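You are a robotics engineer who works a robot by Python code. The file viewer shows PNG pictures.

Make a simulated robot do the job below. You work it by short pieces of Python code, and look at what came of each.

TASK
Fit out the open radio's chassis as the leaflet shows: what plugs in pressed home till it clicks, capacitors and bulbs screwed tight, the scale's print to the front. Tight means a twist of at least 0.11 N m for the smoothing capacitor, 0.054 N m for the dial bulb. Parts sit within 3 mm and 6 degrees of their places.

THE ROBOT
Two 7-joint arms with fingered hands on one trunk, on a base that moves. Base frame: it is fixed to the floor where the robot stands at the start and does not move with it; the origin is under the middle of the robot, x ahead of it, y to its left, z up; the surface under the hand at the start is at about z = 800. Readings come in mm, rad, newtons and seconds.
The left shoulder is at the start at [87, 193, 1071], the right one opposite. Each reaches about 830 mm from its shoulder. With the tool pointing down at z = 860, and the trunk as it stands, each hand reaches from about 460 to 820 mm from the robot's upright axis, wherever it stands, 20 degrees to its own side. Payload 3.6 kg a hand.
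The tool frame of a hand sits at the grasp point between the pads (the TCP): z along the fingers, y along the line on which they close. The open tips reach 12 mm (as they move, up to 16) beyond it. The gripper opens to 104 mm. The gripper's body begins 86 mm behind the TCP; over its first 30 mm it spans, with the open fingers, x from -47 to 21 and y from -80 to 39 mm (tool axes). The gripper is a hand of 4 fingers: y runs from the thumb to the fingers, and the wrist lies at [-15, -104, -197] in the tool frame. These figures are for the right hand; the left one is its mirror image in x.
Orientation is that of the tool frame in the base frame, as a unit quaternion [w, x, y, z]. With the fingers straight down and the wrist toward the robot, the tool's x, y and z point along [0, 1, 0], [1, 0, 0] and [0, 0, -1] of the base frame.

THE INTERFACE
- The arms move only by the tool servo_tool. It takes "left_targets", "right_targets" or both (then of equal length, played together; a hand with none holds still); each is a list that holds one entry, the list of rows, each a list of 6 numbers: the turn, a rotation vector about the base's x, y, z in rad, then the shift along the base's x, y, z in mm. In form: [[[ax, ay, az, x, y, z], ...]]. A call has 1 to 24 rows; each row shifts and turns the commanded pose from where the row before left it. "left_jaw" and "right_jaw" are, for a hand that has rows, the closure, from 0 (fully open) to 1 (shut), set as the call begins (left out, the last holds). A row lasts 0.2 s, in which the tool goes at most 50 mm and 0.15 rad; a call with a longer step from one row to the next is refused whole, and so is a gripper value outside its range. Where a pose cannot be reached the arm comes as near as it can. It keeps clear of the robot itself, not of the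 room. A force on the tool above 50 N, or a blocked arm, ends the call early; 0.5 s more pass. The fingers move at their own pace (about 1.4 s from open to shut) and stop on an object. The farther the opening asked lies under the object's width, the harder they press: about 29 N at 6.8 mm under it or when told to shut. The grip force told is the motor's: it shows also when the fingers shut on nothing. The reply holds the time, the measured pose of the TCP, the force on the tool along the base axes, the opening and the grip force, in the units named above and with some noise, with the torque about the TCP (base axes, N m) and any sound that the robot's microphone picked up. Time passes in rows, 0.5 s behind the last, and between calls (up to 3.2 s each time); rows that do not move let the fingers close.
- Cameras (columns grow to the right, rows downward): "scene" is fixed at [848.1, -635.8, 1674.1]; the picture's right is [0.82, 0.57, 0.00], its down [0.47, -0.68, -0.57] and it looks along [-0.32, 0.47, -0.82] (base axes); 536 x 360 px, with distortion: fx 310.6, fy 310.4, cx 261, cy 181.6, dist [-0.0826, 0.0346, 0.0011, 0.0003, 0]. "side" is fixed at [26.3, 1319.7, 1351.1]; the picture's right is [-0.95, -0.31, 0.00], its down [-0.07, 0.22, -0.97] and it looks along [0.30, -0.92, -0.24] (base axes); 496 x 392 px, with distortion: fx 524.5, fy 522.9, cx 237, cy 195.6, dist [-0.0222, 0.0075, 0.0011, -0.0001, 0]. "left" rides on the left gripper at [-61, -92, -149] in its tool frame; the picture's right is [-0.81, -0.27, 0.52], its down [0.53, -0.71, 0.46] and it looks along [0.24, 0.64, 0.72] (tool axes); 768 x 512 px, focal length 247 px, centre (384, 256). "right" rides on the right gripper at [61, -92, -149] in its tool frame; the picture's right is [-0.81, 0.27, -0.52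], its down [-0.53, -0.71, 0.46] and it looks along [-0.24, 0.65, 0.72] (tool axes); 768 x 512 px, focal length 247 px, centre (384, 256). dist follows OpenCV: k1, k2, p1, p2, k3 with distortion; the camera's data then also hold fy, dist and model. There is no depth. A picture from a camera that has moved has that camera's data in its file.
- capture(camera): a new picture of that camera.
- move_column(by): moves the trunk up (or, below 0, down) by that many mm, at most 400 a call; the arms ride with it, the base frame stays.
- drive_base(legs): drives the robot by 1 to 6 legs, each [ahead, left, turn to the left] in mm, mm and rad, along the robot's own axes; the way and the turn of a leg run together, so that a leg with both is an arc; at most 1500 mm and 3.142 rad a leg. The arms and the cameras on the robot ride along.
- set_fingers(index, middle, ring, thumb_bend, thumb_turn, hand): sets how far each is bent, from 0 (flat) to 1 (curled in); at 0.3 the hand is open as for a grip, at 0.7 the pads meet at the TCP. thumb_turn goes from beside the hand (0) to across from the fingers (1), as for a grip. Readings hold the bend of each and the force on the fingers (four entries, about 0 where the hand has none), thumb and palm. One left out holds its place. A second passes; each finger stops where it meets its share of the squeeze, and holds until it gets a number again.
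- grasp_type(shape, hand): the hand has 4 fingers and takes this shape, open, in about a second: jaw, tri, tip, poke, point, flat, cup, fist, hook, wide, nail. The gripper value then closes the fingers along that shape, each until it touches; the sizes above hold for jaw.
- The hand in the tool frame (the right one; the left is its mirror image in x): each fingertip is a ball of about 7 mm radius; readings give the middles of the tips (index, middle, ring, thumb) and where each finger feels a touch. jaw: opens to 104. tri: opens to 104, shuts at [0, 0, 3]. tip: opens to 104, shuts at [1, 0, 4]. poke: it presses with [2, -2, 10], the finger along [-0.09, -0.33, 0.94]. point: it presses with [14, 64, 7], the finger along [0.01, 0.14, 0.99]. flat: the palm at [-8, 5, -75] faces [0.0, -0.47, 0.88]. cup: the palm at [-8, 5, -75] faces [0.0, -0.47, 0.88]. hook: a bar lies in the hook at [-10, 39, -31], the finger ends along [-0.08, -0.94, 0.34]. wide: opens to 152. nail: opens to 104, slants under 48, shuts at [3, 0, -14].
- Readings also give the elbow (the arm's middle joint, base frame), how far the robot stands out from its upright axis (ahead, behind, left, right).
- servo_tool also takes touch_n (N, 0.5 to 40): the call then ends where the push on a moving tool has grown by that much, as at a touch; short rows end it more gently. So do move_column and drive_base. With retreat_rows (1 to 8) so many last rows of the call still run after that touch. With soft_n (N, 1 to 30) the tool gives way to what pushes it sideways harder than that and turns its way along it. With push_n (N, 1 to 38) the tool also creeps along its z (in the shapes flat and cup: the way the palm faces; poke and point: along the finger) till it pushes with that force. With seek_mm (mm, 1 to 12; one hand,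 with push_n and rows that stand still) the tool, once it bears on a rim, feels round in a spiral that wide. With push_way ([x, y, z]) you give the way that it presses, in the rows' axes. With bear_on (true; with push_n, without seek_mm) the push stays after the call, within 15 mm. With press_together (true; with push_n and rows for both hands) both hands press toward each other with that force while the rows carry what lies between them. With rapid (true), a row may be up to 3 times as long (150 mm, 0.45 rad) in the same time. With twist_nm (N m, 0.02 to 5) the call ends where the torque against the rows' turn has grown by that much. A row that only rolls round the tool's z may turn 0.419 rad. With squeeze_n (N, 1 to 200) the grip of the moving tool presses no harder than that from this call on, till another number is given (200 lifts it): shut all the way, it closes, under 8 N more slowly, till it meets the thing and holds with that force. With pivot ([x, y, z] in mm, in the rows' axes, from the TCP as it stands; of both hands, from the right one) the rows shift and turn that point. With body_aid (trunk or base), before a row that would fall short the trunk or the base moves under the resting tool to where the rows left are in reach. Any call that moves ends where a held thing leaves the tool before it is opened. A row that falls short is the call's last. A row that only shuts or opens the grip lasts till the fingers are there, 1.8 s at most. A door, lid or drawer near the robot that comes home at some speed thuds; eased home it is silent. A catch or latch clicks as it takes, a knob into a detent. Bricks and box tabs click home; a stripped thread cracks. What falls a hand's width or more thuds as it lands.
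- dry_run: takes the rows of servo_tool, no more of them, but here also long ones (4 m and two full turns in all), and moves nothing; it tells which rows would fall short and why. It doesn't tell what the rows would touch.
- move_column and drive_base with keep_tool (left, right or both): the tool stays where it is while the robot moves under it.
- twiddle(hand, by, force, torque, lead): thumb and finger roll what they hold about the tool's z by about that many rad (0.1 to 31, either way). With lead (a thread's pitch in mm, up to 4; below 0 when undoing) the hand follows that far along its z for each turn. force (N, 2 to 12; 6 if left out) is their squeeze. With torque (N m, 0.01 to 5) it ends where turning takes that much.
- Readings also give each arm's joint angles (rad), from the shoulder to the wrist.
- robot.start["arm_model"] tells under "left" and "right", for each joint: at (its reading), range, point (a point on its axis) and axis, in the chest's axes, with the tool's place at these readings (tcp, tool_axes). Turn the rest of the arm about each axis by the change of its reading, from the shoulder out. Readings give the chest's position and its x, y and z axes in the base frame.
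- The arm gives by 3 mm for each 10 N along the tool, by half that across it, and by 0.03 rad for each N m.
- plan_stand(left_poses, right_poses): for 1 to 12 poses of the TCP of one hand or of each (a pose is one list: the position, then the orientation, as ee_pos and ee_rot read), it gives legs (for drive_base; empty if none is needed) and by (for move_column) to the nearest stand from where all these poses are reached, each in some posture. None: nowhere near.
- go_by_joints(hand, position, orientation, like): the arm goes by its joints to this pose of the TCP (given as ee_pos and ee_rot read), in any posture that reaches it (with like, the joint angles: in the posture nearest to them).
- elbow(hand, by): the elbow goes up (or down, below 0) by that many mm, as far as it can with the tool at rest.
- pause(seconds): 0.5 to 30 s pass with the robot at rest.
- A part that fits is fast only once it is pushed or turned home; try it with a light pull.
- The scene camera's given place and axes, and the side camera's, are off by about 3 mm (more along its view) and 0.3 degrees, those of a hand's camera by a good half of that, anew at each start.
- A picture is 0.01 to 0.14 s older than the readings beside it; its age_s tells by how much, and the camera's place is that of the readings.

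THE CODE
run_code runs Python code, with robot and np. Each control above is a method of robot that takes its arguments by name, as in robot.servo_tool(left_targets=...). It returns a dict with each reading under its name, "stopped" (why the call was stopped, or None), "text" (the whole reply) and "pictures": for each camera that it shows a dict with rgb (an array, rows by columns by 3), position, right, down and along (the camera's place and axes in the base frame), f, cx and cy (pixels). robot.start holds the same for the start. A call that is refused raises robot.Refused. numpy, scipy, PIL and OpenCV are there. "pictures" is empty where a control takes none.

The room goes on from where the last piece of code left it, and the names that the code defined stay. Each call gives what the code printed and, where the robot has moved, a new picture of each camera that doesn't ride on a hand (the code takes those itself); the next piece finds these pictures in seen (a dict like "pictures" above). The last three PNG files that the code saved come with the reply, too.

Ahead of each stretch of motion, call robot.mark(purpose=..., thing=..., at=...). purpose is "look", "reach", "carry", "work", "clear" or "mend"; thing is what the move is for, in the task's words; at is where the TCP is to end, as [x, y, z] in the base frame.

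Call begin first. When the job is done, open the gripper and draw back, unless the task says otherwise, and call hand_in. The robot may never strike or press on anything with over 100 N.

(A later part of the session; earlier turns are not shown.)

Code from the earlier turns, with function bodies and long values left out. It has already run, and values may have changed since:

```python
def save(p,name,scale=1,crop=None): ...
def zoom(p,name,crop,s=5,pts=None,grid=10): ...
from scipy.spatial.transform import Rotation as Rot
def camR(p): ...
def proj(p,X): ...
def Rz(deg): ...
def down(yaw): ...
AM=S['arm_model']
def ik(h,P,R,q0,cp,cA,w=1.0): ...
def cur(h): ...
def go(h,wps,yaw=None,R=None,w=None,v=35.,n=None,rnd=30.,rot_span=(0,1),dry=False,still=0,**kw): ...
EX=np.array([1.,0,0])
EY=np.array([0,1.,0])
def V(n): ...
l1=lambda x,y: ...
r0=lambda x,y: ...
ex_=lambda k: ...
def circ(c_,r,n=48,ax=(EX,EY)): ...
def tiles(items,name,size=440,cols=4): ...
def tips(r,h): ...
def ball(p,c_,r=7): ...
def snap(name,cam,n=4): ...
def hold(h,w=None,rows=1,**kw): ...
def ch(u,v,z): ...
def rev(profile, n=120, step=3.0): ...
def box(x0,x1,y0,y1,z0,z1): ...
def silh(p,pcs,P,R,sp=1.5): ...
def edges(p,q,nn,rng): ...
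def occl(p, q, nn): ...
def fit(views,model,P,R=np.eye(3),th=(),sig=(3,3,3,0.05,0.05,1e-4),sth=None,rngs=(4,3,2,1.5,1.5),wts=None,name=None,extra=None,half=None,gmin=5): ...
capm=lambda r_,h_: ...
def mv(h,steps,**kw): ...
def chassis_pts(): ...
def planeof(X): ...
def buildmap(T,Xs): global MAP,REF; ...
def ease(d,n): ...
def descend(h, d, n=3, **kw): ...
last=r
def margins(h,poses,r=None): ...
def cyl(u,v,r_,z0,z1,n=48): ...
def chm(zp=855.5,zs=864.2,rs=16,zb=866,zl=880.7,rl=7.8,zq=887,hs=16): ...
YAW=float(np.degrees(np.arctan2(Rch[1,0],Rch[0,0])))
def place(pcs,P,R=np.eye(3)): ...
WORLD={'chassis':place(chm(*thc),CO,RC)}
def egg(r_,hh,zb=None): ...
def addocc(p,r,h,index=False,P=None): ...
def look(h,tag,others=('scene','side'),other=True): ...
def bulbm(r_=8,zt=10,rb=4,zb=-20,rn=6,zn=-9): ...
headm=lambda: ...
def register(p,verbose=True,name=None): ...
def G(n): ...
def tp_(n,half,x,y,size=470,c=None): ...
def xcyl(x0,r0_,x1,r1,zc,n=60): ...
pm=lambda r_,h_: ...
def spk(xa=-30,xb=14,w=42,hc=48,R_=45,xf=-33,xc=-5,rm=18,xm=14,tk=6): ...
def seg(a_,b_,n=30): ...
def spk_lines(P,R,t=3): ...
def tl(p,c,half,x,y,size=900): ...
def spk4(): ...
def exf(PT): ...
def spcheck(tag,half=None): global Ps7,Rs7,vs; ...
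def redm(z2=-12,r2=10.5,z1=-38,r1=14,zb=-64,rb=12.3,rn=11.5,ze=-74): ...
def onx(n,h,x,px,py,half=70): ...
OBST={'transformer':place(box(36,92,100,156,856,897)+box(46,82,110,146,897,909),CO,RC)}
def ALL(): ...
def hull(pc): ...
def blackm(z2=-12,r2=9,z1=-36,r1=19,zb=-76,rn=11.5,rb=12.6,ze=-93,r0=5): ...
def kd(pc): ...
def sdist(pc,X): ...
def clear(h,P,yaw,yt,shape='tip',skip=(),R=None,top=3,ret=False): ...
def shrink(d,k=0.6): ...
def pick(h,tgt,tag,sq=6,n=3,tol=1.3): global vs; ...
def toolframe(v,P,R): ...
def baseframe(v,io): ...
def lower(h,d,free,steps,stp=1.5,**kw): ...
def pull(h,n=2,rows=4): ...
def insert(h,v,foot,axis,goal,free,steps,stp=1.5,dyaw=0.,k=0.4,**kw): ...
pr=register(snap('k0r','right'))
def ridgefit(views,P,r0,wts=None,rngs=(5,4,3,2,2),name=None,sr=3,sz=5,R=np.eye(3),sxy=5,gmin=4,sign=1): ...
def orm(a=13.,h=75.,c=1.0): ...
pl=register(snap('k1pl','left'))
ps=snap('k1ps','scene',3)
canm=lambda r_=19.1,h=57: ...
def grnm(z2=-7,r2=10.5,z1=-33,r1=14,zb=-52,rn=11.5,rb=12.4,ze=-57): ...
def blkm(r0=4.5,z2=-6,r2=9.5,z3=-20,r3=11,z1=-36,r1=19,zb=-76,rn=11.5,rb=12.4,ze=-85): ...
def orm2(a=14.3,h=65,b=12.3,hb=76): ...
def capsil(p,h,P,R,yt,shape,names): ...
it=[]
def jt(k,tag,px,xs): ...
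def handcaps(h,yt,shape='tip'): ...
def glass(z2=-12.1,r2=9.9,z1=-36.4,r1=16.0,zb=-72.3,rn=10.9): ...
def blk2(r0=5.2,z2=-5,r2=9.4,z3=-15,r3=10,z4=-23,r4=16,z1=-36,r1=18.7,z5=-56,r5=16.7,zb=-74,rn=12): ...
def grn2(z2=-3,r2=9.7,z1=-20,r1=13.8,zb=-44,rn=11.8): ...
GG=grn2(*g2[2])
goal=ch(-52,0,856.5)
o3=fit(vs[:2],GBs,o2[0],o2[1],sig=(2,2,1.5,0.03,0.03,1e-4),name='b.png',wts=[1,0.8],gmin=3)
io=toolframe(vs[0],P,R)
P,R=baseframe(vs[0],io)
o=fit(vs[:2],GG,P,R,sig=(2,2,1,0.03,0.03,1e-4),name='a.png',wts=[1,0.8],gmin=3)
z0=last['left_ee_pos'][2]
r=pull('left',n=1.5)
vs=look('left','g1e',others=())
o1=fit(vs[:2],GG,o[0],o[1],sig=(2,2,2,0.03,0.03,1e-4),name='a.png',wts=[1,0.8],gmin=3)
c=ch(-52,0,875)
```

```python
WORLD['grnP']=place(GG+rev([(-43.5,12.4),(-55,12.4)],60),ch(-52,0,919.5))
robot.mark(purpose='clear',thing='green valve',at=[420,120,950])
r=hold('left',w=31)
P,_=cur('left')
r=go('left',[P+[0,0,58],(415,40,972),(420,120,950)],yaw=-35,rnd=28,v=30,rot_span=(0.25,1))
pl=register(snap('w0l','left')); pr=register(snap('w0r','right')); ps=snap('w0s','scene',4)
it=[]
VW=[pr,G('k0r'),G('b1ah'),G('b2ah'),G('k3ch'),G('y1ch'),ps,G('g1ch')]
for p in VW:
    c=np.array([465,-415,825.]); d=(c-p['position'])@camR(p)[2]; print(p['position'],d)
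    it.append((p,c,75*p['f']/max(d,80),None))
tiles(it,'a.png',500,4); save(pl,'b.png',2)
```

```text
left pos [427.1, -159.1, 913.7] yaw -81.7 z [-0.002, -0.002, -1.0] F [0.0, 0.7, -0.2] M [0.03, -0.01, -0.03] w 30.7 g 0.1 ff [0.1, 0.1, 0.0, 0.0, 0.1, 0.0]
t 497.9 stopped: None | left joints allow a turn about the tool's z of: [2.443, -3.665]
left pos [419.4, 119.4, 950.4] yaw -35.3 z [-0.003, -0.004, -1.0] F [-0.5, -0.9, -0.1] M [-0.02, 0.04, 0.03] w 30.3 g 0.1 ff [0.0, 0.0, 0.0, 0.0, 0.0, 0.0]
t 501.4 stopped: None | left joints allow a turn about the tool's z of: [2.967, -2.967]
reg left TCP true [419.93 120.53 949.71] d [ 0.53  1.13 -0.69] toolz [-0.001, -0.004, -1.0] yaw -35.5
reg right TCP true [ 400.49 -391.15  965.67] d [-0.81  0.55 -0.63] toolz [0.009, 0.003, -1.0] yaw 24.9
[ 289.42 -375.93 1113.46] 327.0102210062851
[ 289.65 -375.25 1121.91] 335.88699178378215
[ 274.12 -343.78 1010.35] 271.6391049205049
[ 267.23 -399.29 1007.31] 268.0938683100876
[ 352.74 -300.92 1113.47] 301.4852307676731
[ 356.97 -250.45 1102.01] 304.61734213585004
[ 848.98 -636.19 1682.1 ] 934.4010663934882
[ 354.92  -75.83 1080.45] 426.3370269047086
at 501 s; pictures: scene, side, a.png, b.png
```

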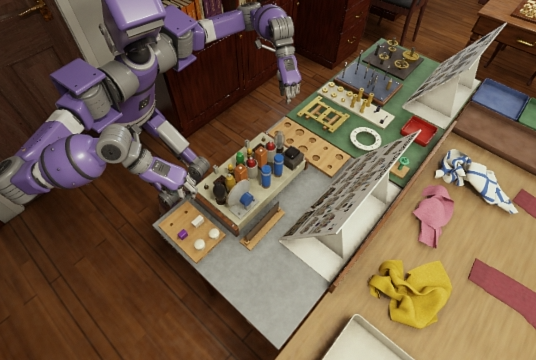

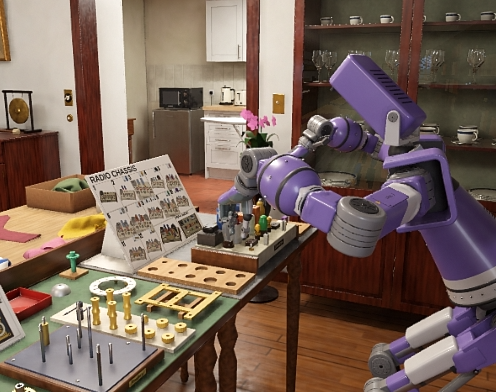

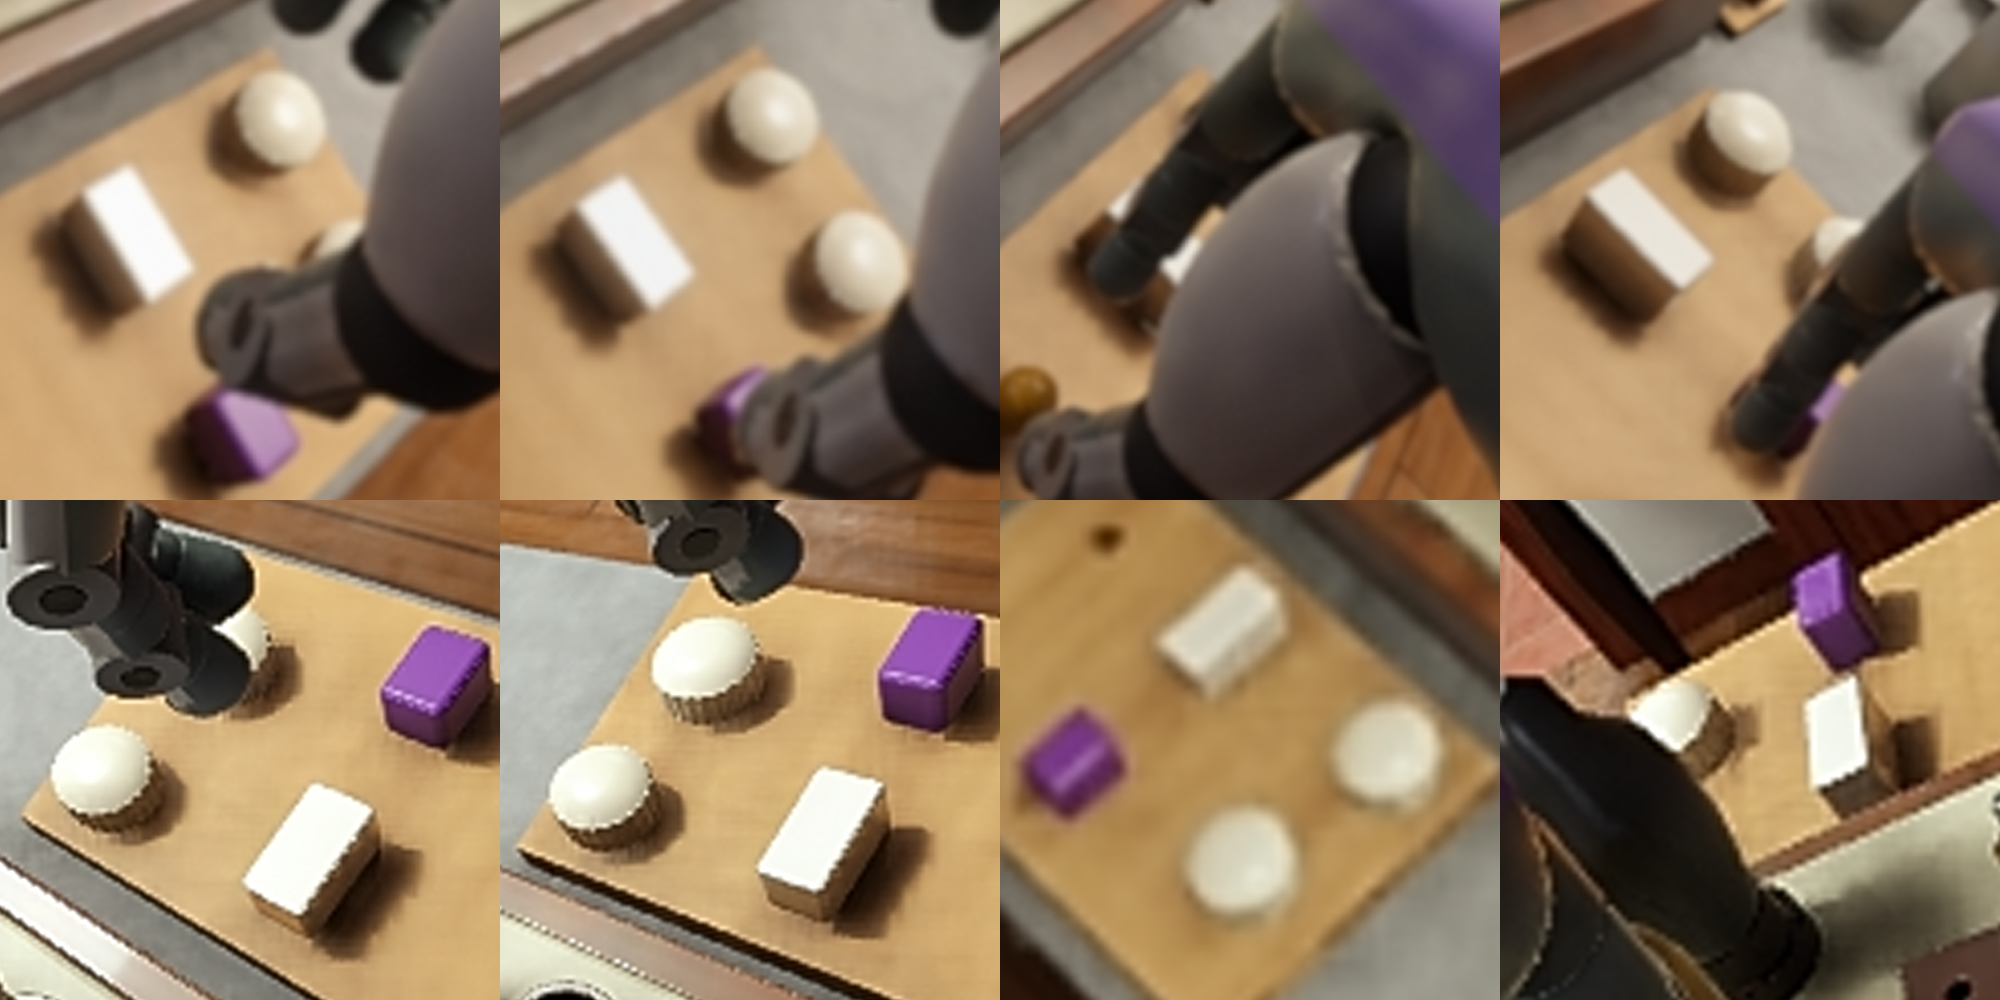

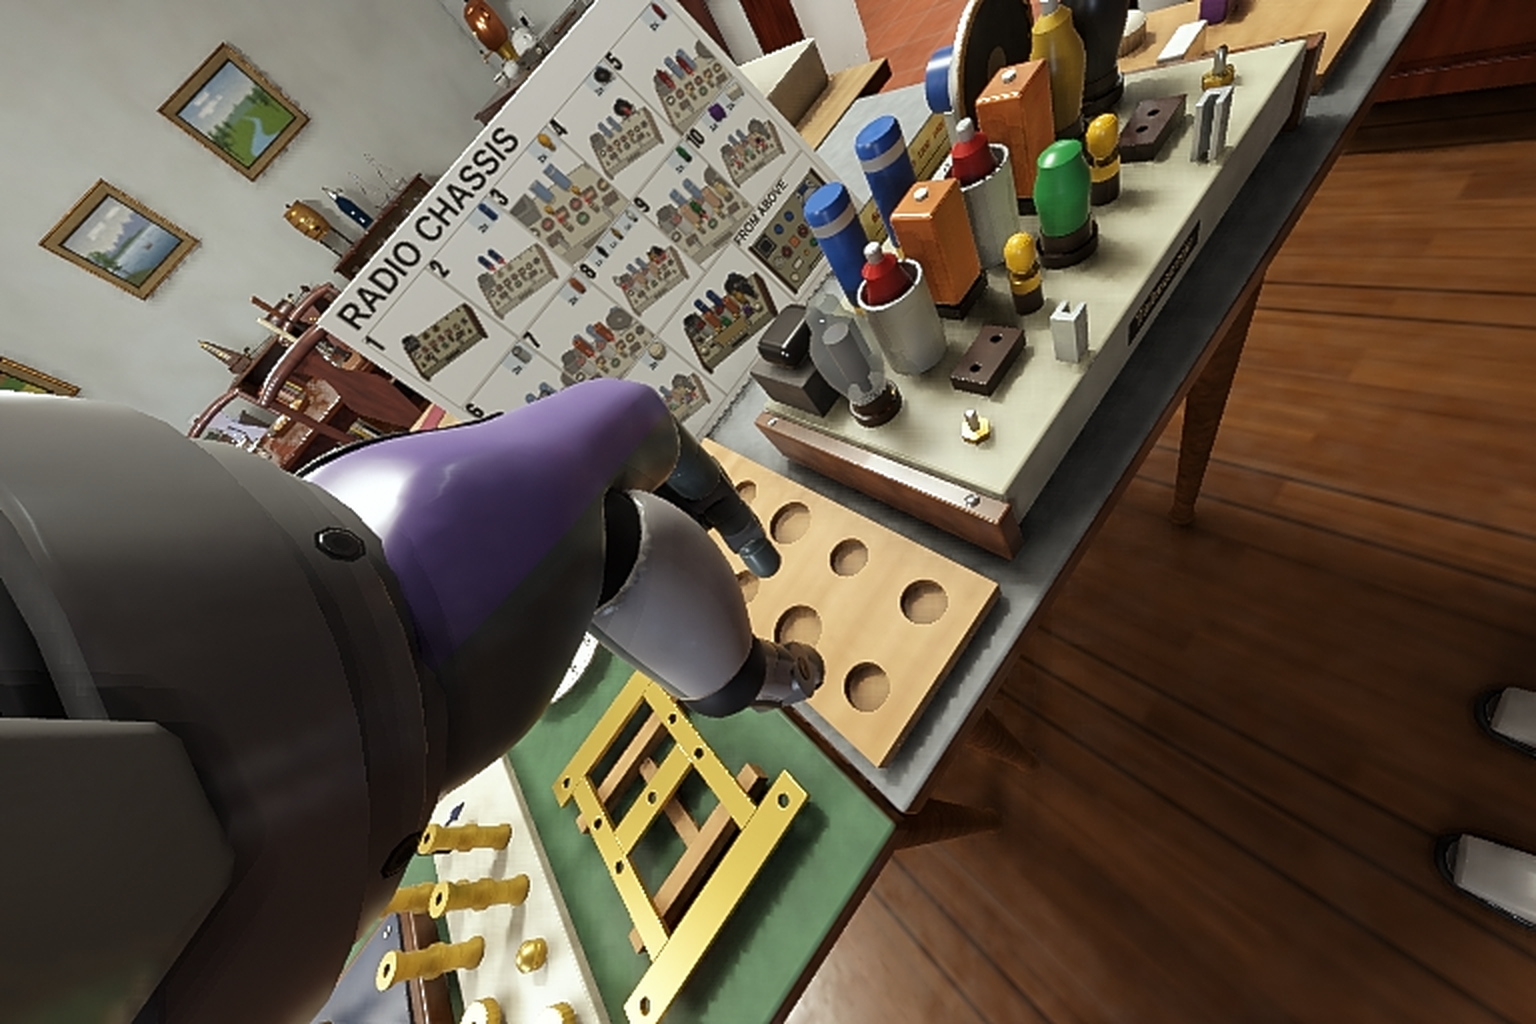

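```python
def blockm(a=9.,b=17.,h=22.,c=0.6):
    pts=[]
    for z,e in((0,c*0.7),(-c,0),(-h+c,0),(-h,c*0.7)):
        for sx in(-1,1):
            for sy in(-1,1): pts+=[(sx*(a-e),sy*(b-e-c),z),(sx*(a-e-c),sy*(b-e),z)]
    return [np.array(pts,float)]
VB=[G('y1ch'),G('k3ch'),G('k3eh'),pr,G('b2ah'),ps]
wb=fit(VB,lambda a,b,h:blockm(a,b,h),(434,-386,835),Rz(-7),th=(9,17,21),sth=(2,2,3),sig=(4,4,4,0.005,0.005,0.1),name='a.png',rngs=(5,4,3,2,1.5),wts=[1,1,1,0.7,0.7,0.5])
VB=[G('y1ch'),G('k3ch'),G('k3eh'),pr,G('g1ch'),ps]
pb=fit(VB,lambda a,b,h:blockm(a,b,h,1.5),(428,-446,835),Rz(-7),th=(9,12,21),sth=(2,2,3),sig=(4,4,4,0.005,0.005,0.1),name='b.png',rngs=(5,4,3,2,1.5),wts=[1,1,1,0.7,0.7,0.5])
def knobm(r=14.,z1=-4,h=18.,r2=14.):
    return [np.vstack([circ((0,0,z),rr,60) for z,rr in((0,1),(z1*0.2,r*0.45),(z1*0.55,r*0.76),(z1,r),(-h,r2))])]
VK=[G('y1ch'),G('k3ch'),G('k3eh'),G('k0r'),G('b2ah'),ps]
kn1=fit(VK,knobm,(500,-392,832),th=(14,-4,18,14),sth=(2,2,3,2),sig=(4,4,4,0.003,0.003,1e-4),name='c.png',rngs=(5,4,3,2,1.5),wts=[1,1,1,0.7,0.7,0.5])
kn2=fit([G('y1ch'),G('y1dh'),G('k0r'),ps],knobm(*kn1[2]),(491,-445,832),sig=(4,4,4,0.003,0.003,1e-4),rngs=(5,4,3,2,1.5))
```

```text
P [ 434.97 -389.21  836.14] axis [0.0, -0.0, 1.0] yaw -6.8 th [ 8.43 17.37 22.7 ] sd [0.2  0.21 0.53] [0.28 0.28 0.57] [0.17 0.15 0.98]
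P [ 427.78 -449.09  837.19] axis [0.001, 0.0, 1.0] yaw -8.0 th [ 8.36 12.35 23.45] sd [0.24 0.46 0.8 ] [0.28 0.28 1.01] [0.13 0.19 0.67]
P [ 502.1  -391.46  831.04] axis [0.0, 0.0, 1.0] yaw -0.0 th [15.4  -1.63 23.87 14.91] sd [0.49 0.31 1.69] [0.17 0.17 0.01] [0.27 1.58 1.7  0.4 ]
P [ 489.68 -443.21  831.17] axis [0.0, 0.0, 1.0] yaw -0.0 th [] sd [0.42 0.47 0.68] [0.17 0.17 0.01] []
at 501 s; pictures: a.png, b.png, c.png
```

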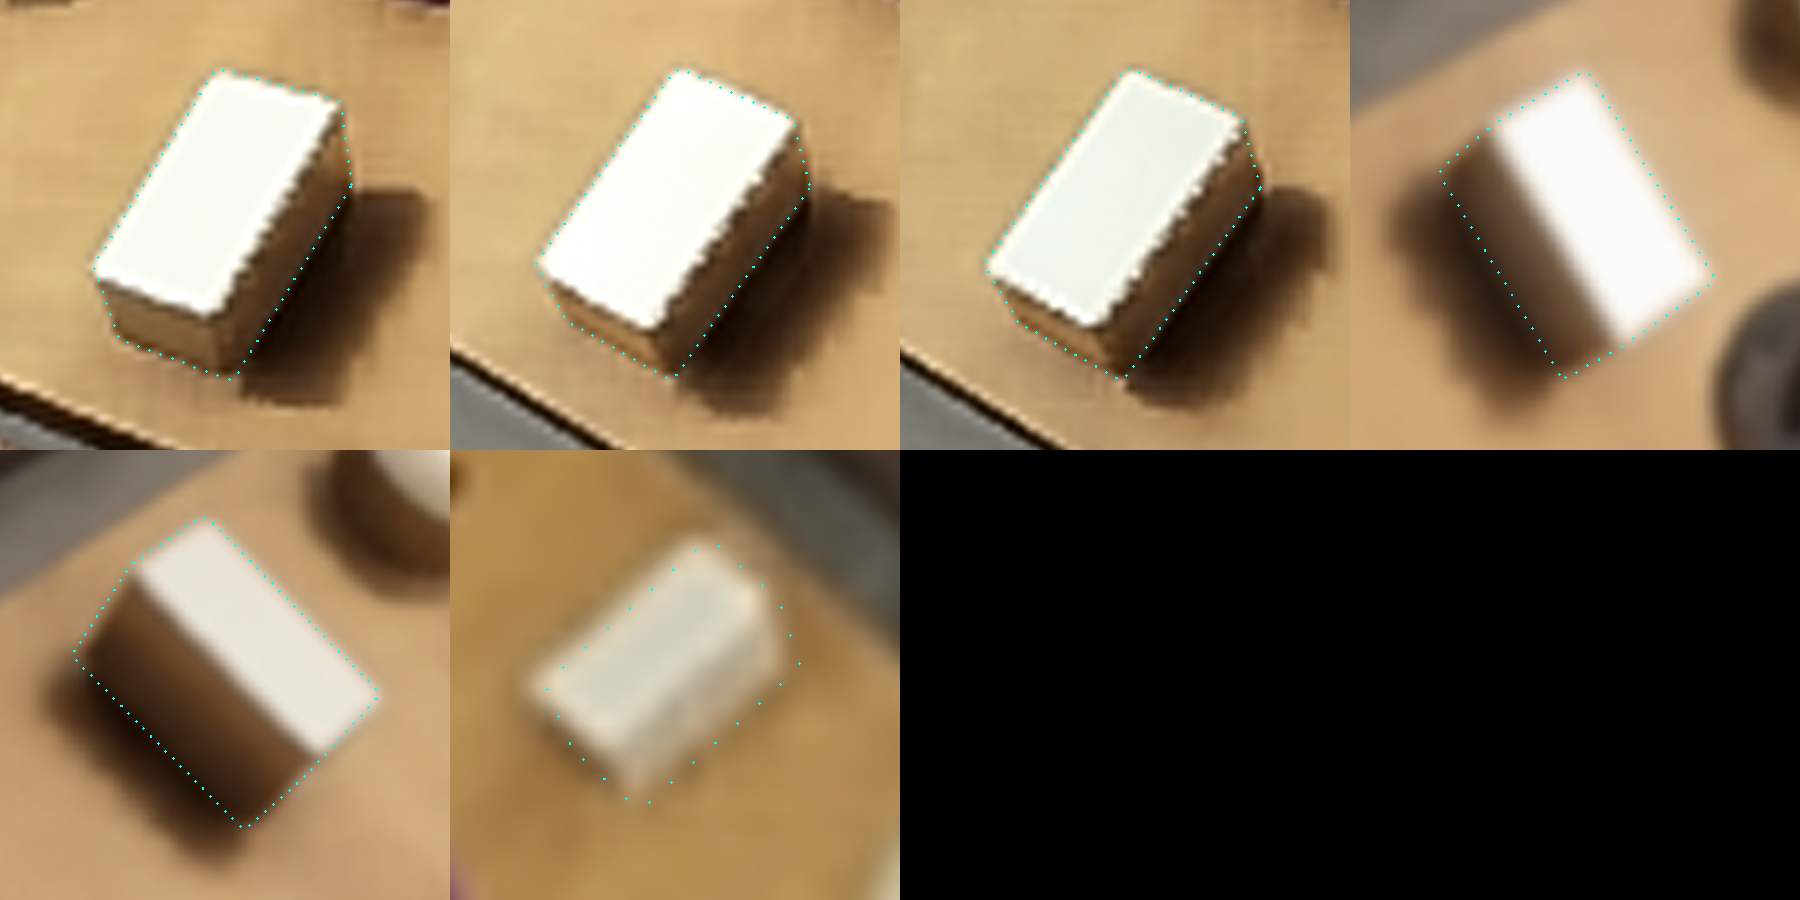

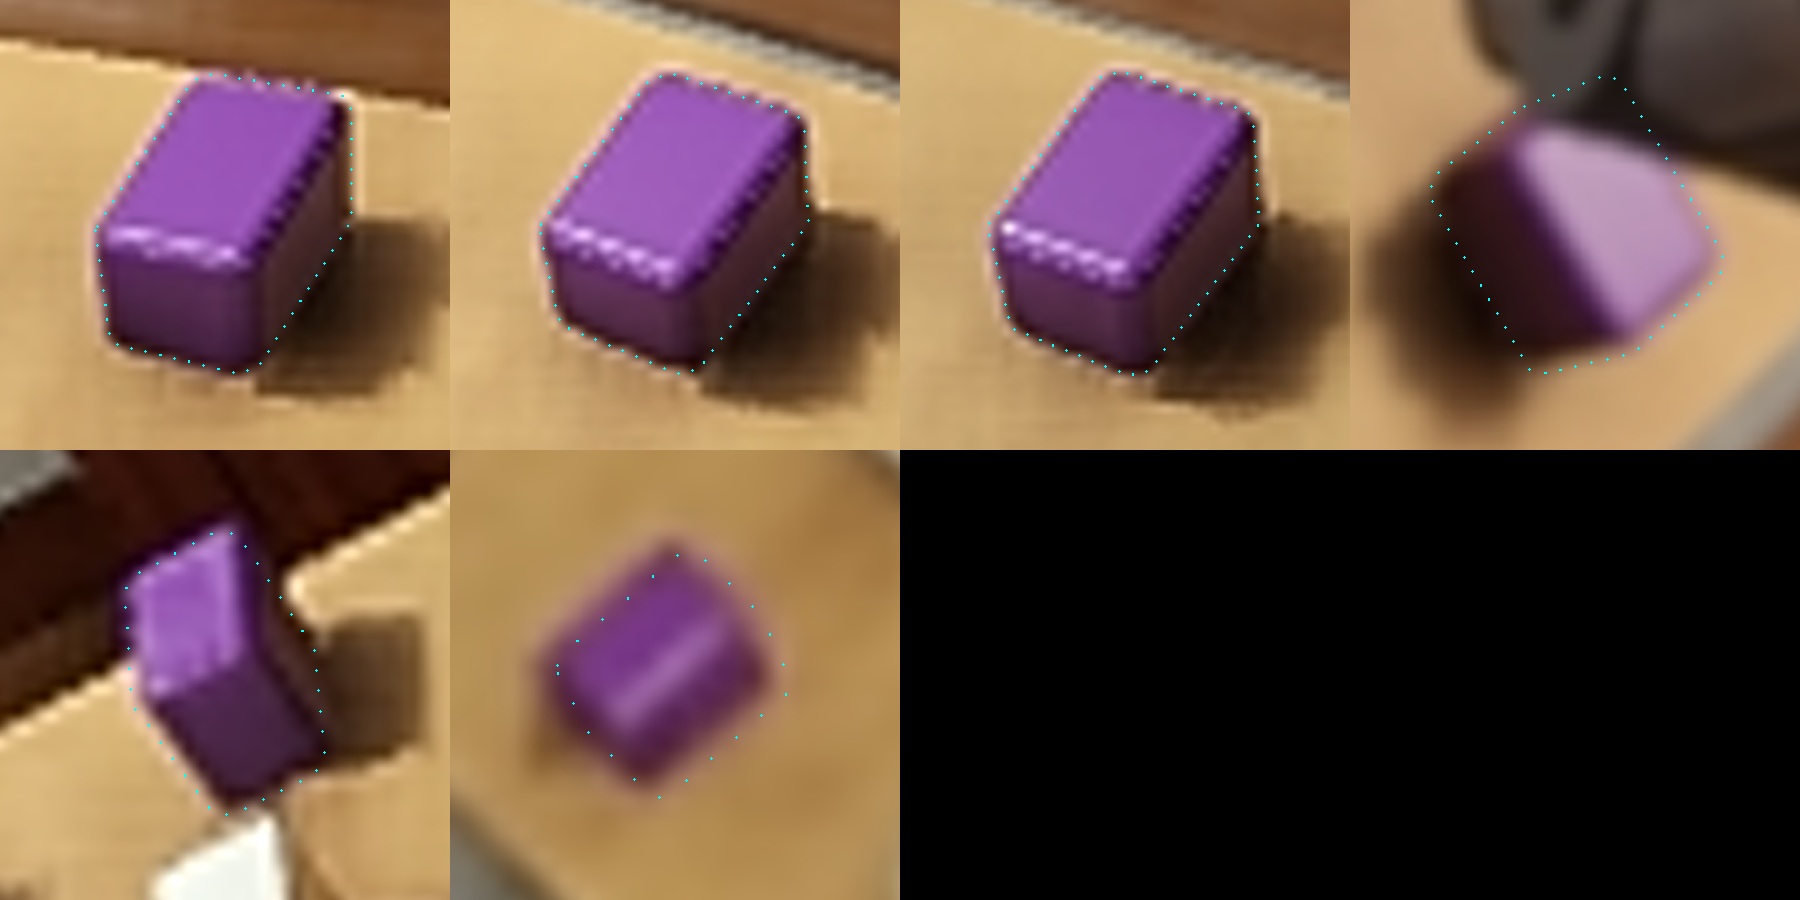

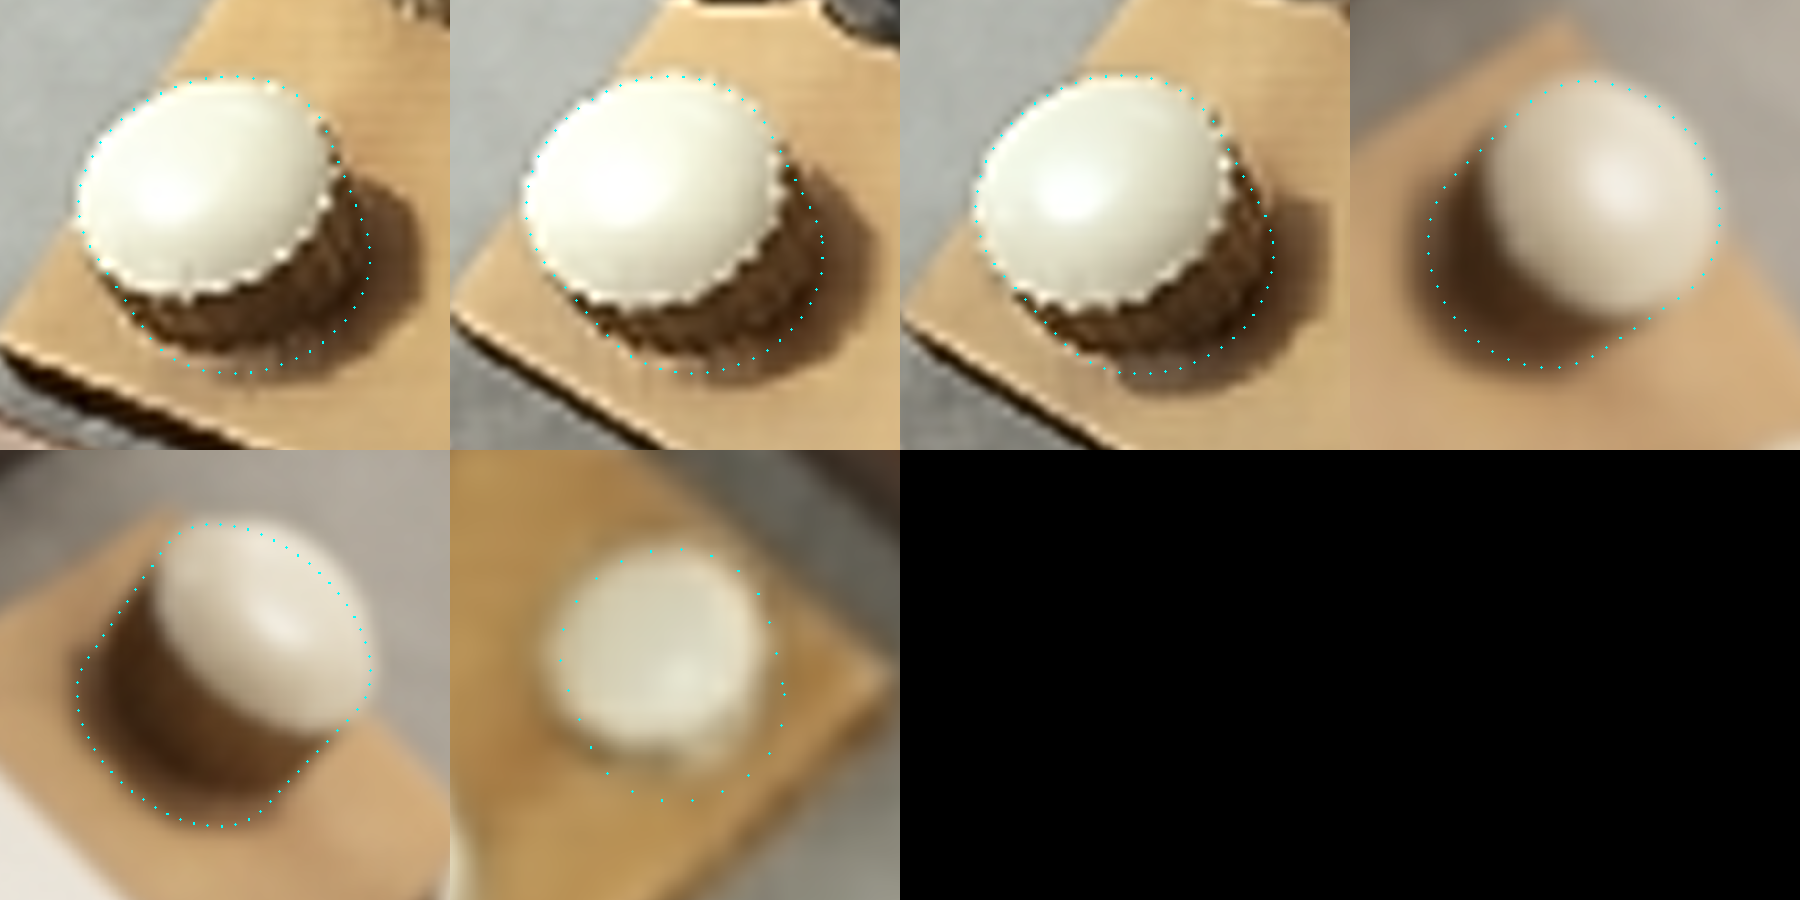

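```python
B=np.vstack(WORLD['bulb1']); c=ch(-52,44,0); 
for z in sorted(set(B[:,2].round(1))): print(z, np.linalg.norm(B[np.abs(B[:,2]-z)<0.06][:,:2]-c[:2],axis=1).max().round(1),end='; ')
print(len(WORLD['chassis']))
for pc in WORLD['chassis']:
    q=(pc-ch(0,0,0))@Rz(YAW); print(q.min(0).round(1),q.max(0).round(1))
print({k:(v['range'] if isinstance(v,dict) else None) for k,v in enumerate(robot.start['arm_model']['left']['joints'])} if 'joints' in robot.start['arm_model']['left'] else robot.start['arm_model']['left'].keys())
```

```text
885.0 5.8; 890.0 7.3; 894.5 7.9; 899.1 6.9; 902.6 4.9; 905.0 2.0; 14
[-18.3 121.7 856.7] [ 14.3 154.3 865. ]
[-18.3  75.7 856.7] [ 14.3 108.3 865. ]
[-18.3 -16.3 856.7] [ 14.3  16.3 865. ]
[ -18.3 -108.3  856.7] [ 14.3 -75.7 865. ]
[ -18.3 -154.3  856.7] [  14.3 -121.7  865. ]
[-68.3 -16.3 856.7] [-35.7  16.3 865. ]
[-17.9  30.1 856.7] [ 13.9  61.9 865. ]
[-17.9 -61.9 856.7] [ 13.9 -30.1 865. ]
[-66.   71.  856.7] [-42.  113.  865.6]
[ -66.  -113.   856.7] [-42.  -71.  865.6]
[-60.   36.  856.7] [-44.   52.  879.9]
[-60.  -52.  856.7] [-44.  -36.  879.9]
[-98.5  70.5 856.7] [-85.5  80.5 886.9]
[-98.5 -80.5 856.7] [-85.5 -70.5 886.9]
dict_keys(['at', 'range', 'point', 'axis', 'slides', 'tcp', 'tool_axes'])
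at 501 s; pictures: none, as the robot has not moved
```

```python
EU=Rz(YAW)@EX; EV=Rz(YAW)@EY
def leanR(yaw,L,pit=0.):
    # L>0: hand top leans toward the robot (-u); pit>0: hand top leans to the left (+v)
    return Rot.from_rotvec(-EU*np.radians(pit)).as_matrix()@Rot.from_rotvec(-EV*np.radians(L)).as_matrix()@down(yaw)
print(leanR(-97,30)[:,2],leanR(-97,0,10)[:,2])
def mg(h,P,R,q=None):
    r=last; cp=np.array(r['chest position']);cA=np.array(r['chest axes']); q=np.array(r[h+'_joint angles']) if q is None else q
    return ik(h,np.array(P,float),R,q,cp,cA)
print(np.array(AM['left']['range']).round(2).tolist()); print(np.array(AM['right']['range']).round(2).tolist())
PTS={'trayW':(435,-389,832),'trayP':(428,-449,833),'sockW':ch(-54,92,884),'sockP':ch(-54,-92,885)}
for h,yaw in(('left',-97),('right',-97),('right',83)):
    for L in(0,20,35):
        print(h,yaw,L)
        for k,P in PTS.items():
            q,e,m=mg(h,P,leanR(yaw,L)); print('   ',k,'err %.0f m %.2f'%(e,m),q)
```

```text
[ 0.5  -0.06 -0.87] [-0.02 -0.17 -0.98]
[[-1.15, 2.97], [-0.4, 2.57], [-2.57, 2.57], [0.03, 2.51], [-2.86, 2.86], [-2.01, 2.01], [-3.0, 3.0]]
[[-1.15, 2.97], [-0.4, 2.57], [-2.57, 2.57], [0.03, 2.51], [-2.86, 2.86], [-2.01, 2.01], [-3.0, 3.0]]
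left -97 0
    trayW err 0 m 0.22 [ 2.   -0.18 -1.43  0.94  1.73 -1.08 -0.68]
    trayP err 5 m 0.00 [ 2.07 -0.4  -1.57  0.64  1.92 -1.02 -0.77]
    sockW err 0 m 0.74 [ 2.04  0.75 -1.35  1.63  1.97 -1.27 -0.87]
    sockP err 0 m 0.70 [ 2.03  0.3  -1.35  1.53  1.74 -1.18 -0.52]
left -97 20
    trayW err 0 m 0.36 [ 1.95 -0.04 -1.46  1.36  1.24 -0.93 -0.4 ]
    trayP err 0 m 0.16 [ 2.   -0.25 -1.51  1.12  1.3  -0.87 -0.41]
    sockW err 0 m 0.57 [ 2.07  0.92 -1.44  1.94  1.73 -0.95 -0.85]
    sockP err 0 m 0.66 [ 2.03  0.41 -1.39  1.85  1.35 -1.01 -0.35]
left -97 35
    trayW err 0 m 0.39 [ 2.13 -0.01 -1.75  1.56  0.9  -0.72  0.02]
    trayP err 0 m 0.19 [ 2.16 -0.21 -1.79  1.35  0.97 -0.67  0.03]
    sockW err 0 m 0.38 [ 1.83  1.   -1.23  2.14  1.39 -0.85 -0.79]
    sockP err 0 m 0.47 [ 2.2   0.46 -1.66  2.04  0.98 -0.8  -0.06]
right -97 0
    trayW err 0 m 0.23 [ 2.46  0.6  -2.11  1.75 -1.63  1.77 -0.39]
    trayP err 0 m 0.20 [ 2.44  0.79 -2.07  1.8  -1.75  1.8  -0.49]
    sockW err 0 m 0.02 [ 2.41 -0.38 -2.    0.84 -1.26  1.96 -0.37]
    sockP err 0 m 0.22 [ 2.6   0.22 -2.09  1.65 -1.29  1.79 -0.21]
right -97 20
    trayW err 0 m 0.23 [ 2.43  0.68 -2.09  2.02 -1.93  1.78 -0.02]
    trayP err 0 m 0.22 [ 2.41  0.89 -2.07  2.07 -2.05  1.78 -0.16]
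    sockW err 0 m 0.08 [ 2.47 -0.32 -1.98  1.19 -1.44  1.87  0.04]
    sockP err 0 m 0.24 [ 2.6   0.24 -2.06  1.9  -1.52  1.77  0.18]
right -97 35
    trayW err 0 m 0.22 [ 2.44  0.66 -2.2   2.16 -2.14  1.79  0.28]
    trayP err 0 m 0.16 [ 2.29  0.95 -2.03  2.22 -2.35  1.85  0.06]
    sockW err 0 m 0.06 [ 2.47 -0.34 -2.    1.34 -1.59  1.88  0.31]
    sockP err 0 m 0.24 [ 2.62  0.18 -2.13  2.04 -1.67  1.76  0.49]
right 83 0
    trayW err 143 m 0.00 [ 2.73  0.92 -2.57  2.15 -1.99  0.34 -3.  ]
    trayP err 174 m 0.00 [ 2.71  1.03 -2.57  2.16 -2.08  0.41 -3.  ]
    sockW err 56 m 0.00 [ 2.41  0.38 -1.86  1.83 -1.57  0.68 -3.  ]
    sockP err 90 m 0.00 [ 2.92  0.62 -2.57  2.2  -1.65  0.2  -3.  ]
right 83 20
    trayW err 87 m 0.00 [ 2.71  1.04 -2.57  2.15 -2.33  0.28 -3.  ]
    trayP err 121 m 0.00 [ 2.65  1.17 -2.57  2.11 -2.48  0.25 -3.  ]
    sockW err 0 m 0.00 [ 2.57  0.34 -2.04  1.87 -1.74  0.52 -3.  ]
    sockP err 26 m 0.00 [ 2.95  0.7  -2.57  2.22 -1.91  0.23 -3.  ]
right 83 35
    trayW err 47 m 0.00 [ 2.69  1.18 -2.57  2.16 -2.62  0.23 -3.  ]
    trayP err 79 m 0.00 [ 2.62  1.32 -2.57  2.06 -2.8   0.07 -3.  ]
    sockW err 0 m 0.29 [ 2.44  0.38 -1.91  2.03 -2.32  0.78 -2.72]
    sockP err 0 m 0.00 [ 2.75  0.94 -2.31  2.32 -2.25  0.48 -3.  ]
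at 501 s; pictures: none, as the robot has not moved
```

```python
def handcaps(h,yt,shape='tip',yth=None):
    s=1 if h=='right' else -1; yth=yt if yth is None else yth
    def fing(x,xm,e=0): 
        D=(x,yt+max(6,10.7-0.35*(yt-15.5))+e*0.45,-8.5); Pp=((x+xm)/2,28.6+0.47*yt+e,-31)
        return [((x,yt,4),7.2,D,7.6),(D,7.6,Pp,8.6),(Pp,8.6,(xm,32,-80),12)]
    def curl(x,dz): return [((x,-4,-48+dz),8,(x,0,-32+dz),10),((x,0,-32+dz),10,(x,27,-30+dz),11),((x,27,-30+dz),11,(x,32,-80),12)]
    if shape=='tip': F=[('index',fing(0,8)),('middle',curl(-10,0)),('ring',curl(-26,-6))]
    elif shape=='tri': F=[('index',fing(9,8,-1)),('middle',fing(-8.5,-10,10)),('ring',curl(-26,-6))]
    else: F=[('index',fing(6,8)),('middle',fing(-11,-10,10)),('ring',fing(-28,-28,4))]
    I=(0,-(0.58*yth+19.5),-16)
    F.append(('thumb',[((0,-yth,3),7.8,I,10),(I,10,(0,-0.35*yth-32,-47),10.5),((0,-0.35*yth-32,-56),16,(0,-38,-85),24)]))
    F.append(('palm',[((8,30,-88),15,(-32,30,-88),15),((0,-5,-110),22,(-25,-5,-110),22)]))
    pts=[];rad=[];nm=[]
    for n,cs in F:
        for a_,ra,b_,rb in cs:
            for t in np.linspace(0,1,9):
                q=np.array(a_,float)*(1-t)+np.array(b_,float)*t; q[0]*=s; pts.append(q); rad.append(ra*(1-t)+rb*t); nm.append(n)
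    return np.array(pts),np.array(rad),nm
OBST['body']=place(box(-104,104,-178,178,800,856.5),ch(0,0,0),Rz(YAW))
OBST['shaftL']=cyl(*ch(-72.2,136,0)[:2],4,856,873); OBST['shaftR']=cyl(*ch(-72.2,-136,0)[:2],4,856,873)
OBST['kn1']=cyl(502,-391.5,15.4,813,832); OBST['kn2']=cyl(490,-443.5,15.4,813,832)
OBST['wb']=place(blockm(8.4,17.35,22.7),wb[0],Rz(-7)); OBST['pb']=place(blockm(8.3,12.35,23.5),pb[0],Rz(-7.3))
def tcpfor(pinch,R): return np.array(pinch,float)-R@np.array([0,0,3.5])
for h in('left','right'):
    for L in(0,15,25,35):
        R=leanR(-97,L); print(h,L)
        clear(h,tcpfor(ch(-54,92,881.5),R),-97,17.35+7+2.5,R=R)
        clear(h,tcpfor(ch(-54,-92,882.5),R),-97,12.35+7+2.5,R=R)
        clear(h,tcpfor((435,-389.2,829.5),R),-97,17.35+7+4,R=R,skip=('wb',))
pl=G('w0l')
cor=[ch(u,v,z) for u in(-104,104) for v in(-178,178) for z in (800,856.5)]
pts=np.vstack([seg(a_,b_) for i,a_ in enumerate(cor) for b_ in cor[i+1:] if np.linalg.norm(a_-b_) in(56.5,) or abs(np.linalg.norm(a_-b_)-208)<0.1 or abs(np.linalg.norm(a_-b_)-356)<0.1])
zoom(pr,'a.png',(100,100,420,460),4,pts=proj(pr,pts))
```

```text
left 0
  yaw -97 yt 26.85 [(-2.1, 'bulb1', 'index'), (1.3, 'orL', 'ring'), (1.7, 'can1', 'ring')]
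  yaw -97 yt 21.85 [(-0.4, 'bulb2', 'thumb'), (3.2, 'yelP', 'ring'), (3.3, 'blkP', 'ring')]
  yaw -97 yt 28.35 [(6.8, 'pb', 'index'), (11.7, 'blkP', 'thumb'), (25.7, 'chassis', 'thumb')]
left 15
  yaw -97 yt 26.85 [(-0.6, 'bulb1', 'index'), (5.0, 'chassis', 'index'), (12.5, 'orL', 'ring')]
  yaw -97 yt 21.85 [(0.7, 'bulb2', 'thumb'), (9.1, 'chassis', 'thumb'), (13.3, 'blkP', 'ring')]
  yaw -97 yt 28.35 [(6.5, 'pb', 'index'), (21.8, 'blkP', 'thumb'), (29.7, 'chassis', 'thumb')]
left 25
  yaw -97 yt 26.85 [(0.5, 'bulb1', 'index'), (4.9, 'chassis', 'index'), (14.0, 'shaftL', 'thumb')]
  yaw -97 yt 21.85 [(2.0, 'bulb2', 'thumb'), (9.1, 'chassis', 'thumb'), (17.2, 'shaftR', 'index')]
  yaw -97 yt 28.35 [(6.2, 'pb', 'index'), (30.7, 'blkP', 'thumb'), (32.5, 'chassis', 'thumb')]
left 35
  yaw -97 yt 26.85 [(1.8, 'bulb1', 'index'), (4.9, 'chassis', 'index'), (12.9, 'shaftL', 'thumb')]
  yaw -97 yt 21.85 [(3.4, 'bulb2', 'thumb'), (9.0, 'chassis', 'thumb'), (16.0, 'shaftR', 'index')]
  yaw -97 yt 28.35 [(5.9, 'pb', 'index'), (32.4, 'shaftR', 'thumb'), (34.7, 'chassis', 'thumb')]
right 0
  yaw -97 yt 26.85 [(-2.5, 'bulb1', 'index'), (4.9, 'chassis', 'index'), (15.1, 'shaftL', 'thumb')]
  yaw -97 yt 21.85 [(-0.4, 'bulb2', 'thumb'), (9.1, 'chassis', 'thumb'), (18.3, 'body', 'index')]
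  yaw -97 yt 28.35 [(6.8, 'pb', 'index'), (11.7, 'blkP', 'thumb'), (25.7, 'chassis', 'thumb')]
right 15
  yaw -97 yt 26.85 [(-1.4, 'bulb1', 'index'), (5.0, 'chassis', 'index'), (14.7, 'shaftL', 'thumb')]
  yaw -97 yt 21.85 [(0.7, 'bulb2', 'thumb'), (9.1, 'chassis', 'thumb'), (18.0, 'shaftR', 'index')]
  yaw -97 yt 28.35 [(6.5, 'pb', 'index'), (21.8, 'blkP', 'thumb'), (29.7, 'chassis', 'thumb')]
right 25
  yaw -97 yt 26.85 [(-0.0, 'bulb1', 'index'), (4.9, 'chassis', 'index'), (14.0, 'shaftL', 'thumb')]
  yaw -97 yt 21.85 [(2.0, 'bulb2', 'thumb'), (9.1, 'chassis', 'thumb'), (17.2, 'shaftR', 'index')]
  yaw -97 yt 28.35 [(6.3, 'pb', 'index'), (30.7, 'blkP', 'thumb'), (32.5, 'chassis', 'thumb')]
right 35
  yaw -97 yt 26.85 [(1.3, 'bulb1', 'index'), (1.6, 'chassis', 'ring'), (12.9, 'shaftL', 'thumb')]
  yaw -97 yt 21.85 [(3.4, 'bulb2', 'thumb'), (8.7, 'chassis', 'ring'), (16.0, 'shaftR', 'index')]
  yaw -97 yt 28.35 [(6.0, 'pb', 'index'), (32.4, 'shaftR', 'thumb'), (34.7, 'chassis', 'thumb')]
at 501 s; pictures: a.png
```

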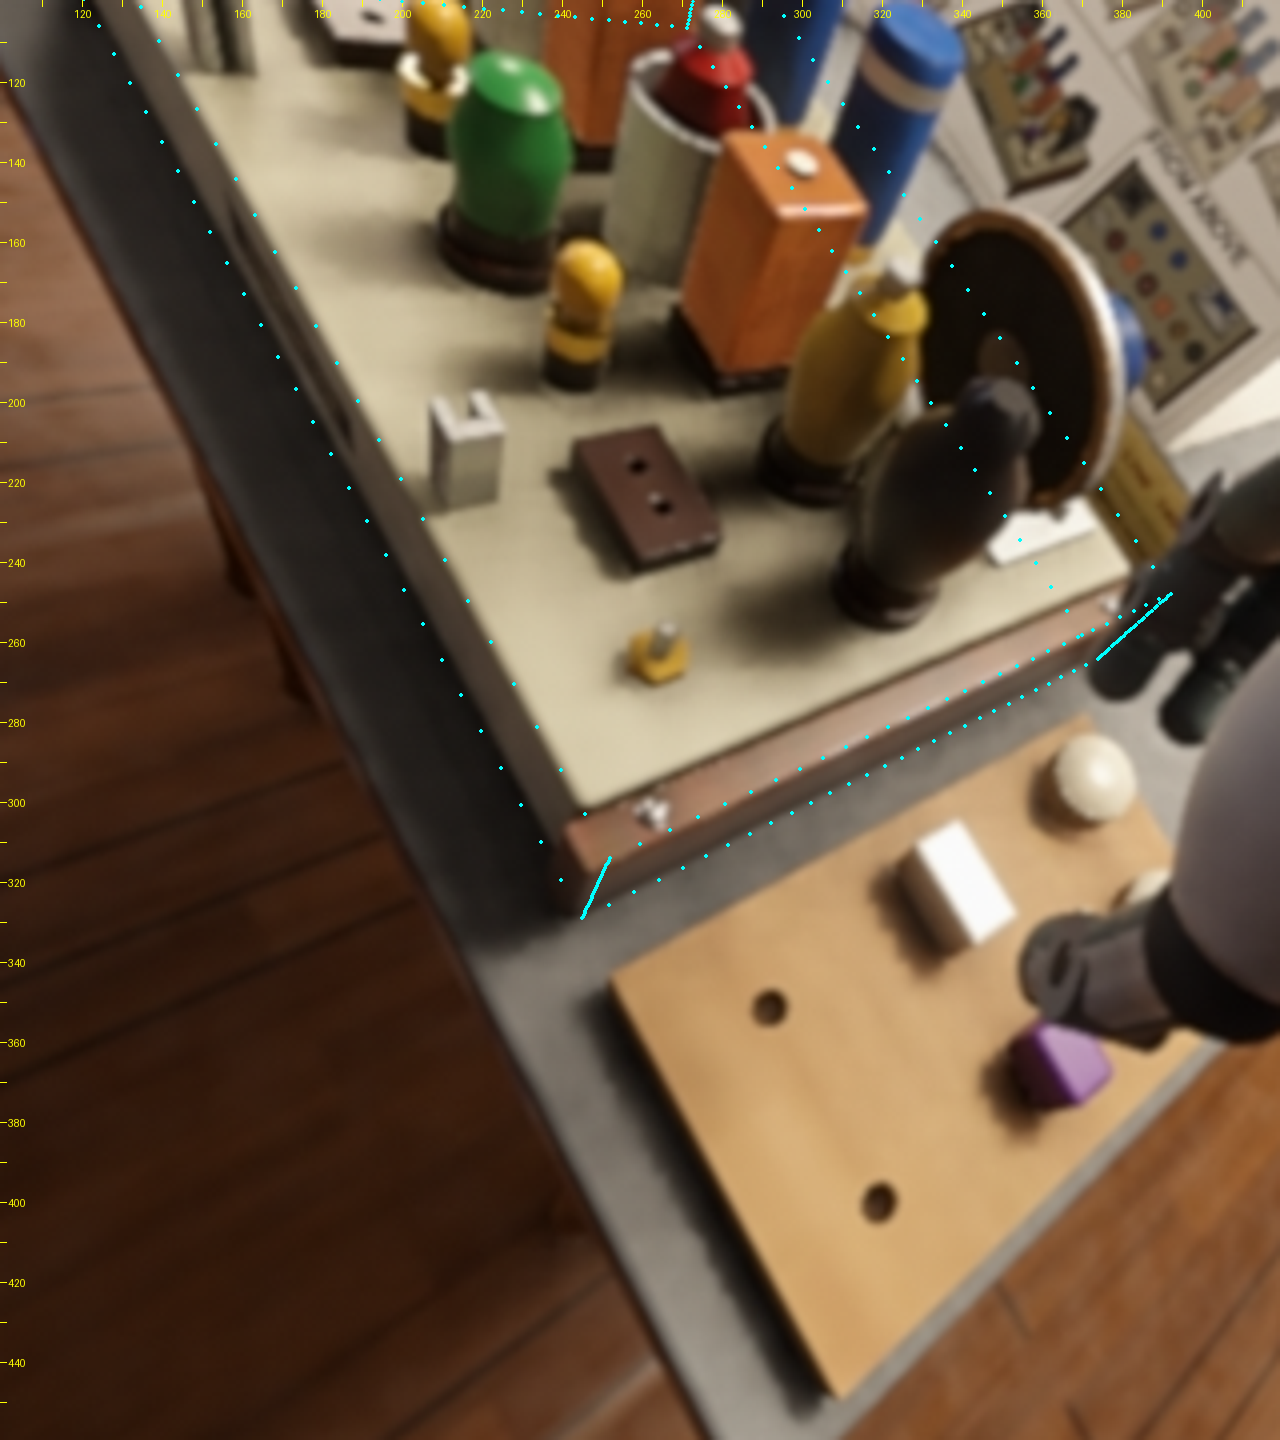

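```python
RB=leanR(-97,42)
clear('left',tcpfor(ch(-54,92,881.5),RB),-97,17.35+7+2.5,R=RB)
clear('left',tcpfor(ch(-54,-92,882.5),RB),-97,12.35+7+2.5,R=RB)
clear('left',tcpfor((435,-389.2,829.5),RB),-97,17.35+7+4,R=RB,skip=('wb',))
clear('left',tcpfor((427.8,-449,830.5),RB),-97,12.35+7+4,R=RB,skip=('wb','pb'))
for k,P in PTS.items():
    for dz in(0,90):
        q,e,m=mg('left',np.array(P)+[0,0,dz],RB); print('   ',k,dz,'err %.0f m %.2f'%(e,m),q)
robot.mark(purpose='clear',thing='white block',at=[600,-520,975])
r=go('right',[(600,-520,975)],yaw=-7,v=35)
TW=tcpfor((435,-389.2,829.5),RB)
go('left',[(410,-100,975),(425,-380,960),TW+[0,0,24]],R=RB,rnd=50,v=32,rot_span=(0,0.7),dry=True)
```

```text
yaw -97 yt 26.85 [(2.6, 'bulb1', 'index'), (4.9, 'chassis', 'index'), (11.9, 'shaftL', 'thumb')]
  yaw -97 yt 21.85 [(4.2, 'bulb2', 'thumb'), (8.9, 'chassis', 'thumb'), (15.0, 'shaftR', 'index')]
  yaw -97 yt 28.35 [(5.9, 'pb', 'index'), (29.6, 'shaftR', 'thumb'), (36.2, 'chassis', 'thumb')]
  yaw -97 yt 23.35 [(39.1, 'kn2', 'thumb'), (56.3, 'kn1', 'thumb'), (88.7, 'shaftR', 'thumb')]
    trayW 0 err 0 m 0.41 [ 2.07  0.01 -1.74  1.63  0.66 -0.78  0.1 ]
    trayW 90 err 0 m 0.42 [ 2.25  0.02 -1.64  1.67  0.9  -0.84  0.02]
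    trayP 0 err 0 m 0.22 [ 2.   -0.18 -1.66  1.42  0.67 -0.82 -0.  ]
    trayP 90 err 0 m 0.23 [ 2.21 -0.17 -1.59  1.46  0.9  -0.87 -0.03]
    sockW 0 err 0 m 0.30 [ 1.76  1.04 -1.2   2.21  1.23 -0.78 -0.75]
    sockW 90 err 0 m 0.32 [ 1.87  0.99 -1.01  2.2   1.43 -1.   -0.75]
    sockP 0 err 0 m 0.40 [ 2.09  0.47 -1.59  2.11  0.77 -0.88 -0.03]
    sockP 90 err 0 m 0.42 [ 2.23  0.46 -1.43  2.1   1.05 -0.99 -0.13]
right pos [599.4, -519.6, 974.8] yaw -7.1 z [-0.004, 0.002, -1.0] F [-0.2, -0.4, 0.4] M [0.01, -0.06, 0.0] w 44.1 g 0.0 ff [0.0, 0.0, 0.0, 0.0, 0.1, 0.0]
t 503.6 stopped: None | right joints allow a turn about the tool's z of: [1.571, -0.175]
every row is in reach
left fingertips at the last pose, as now bent (base frame): [[433.0, -412.0, 852.0], [408.0, -382.0, 896.0], [415.0, -379.0, 913.0], [438.0, -365.0, 853.0]]
at 504 s; pictures: scene, side
```

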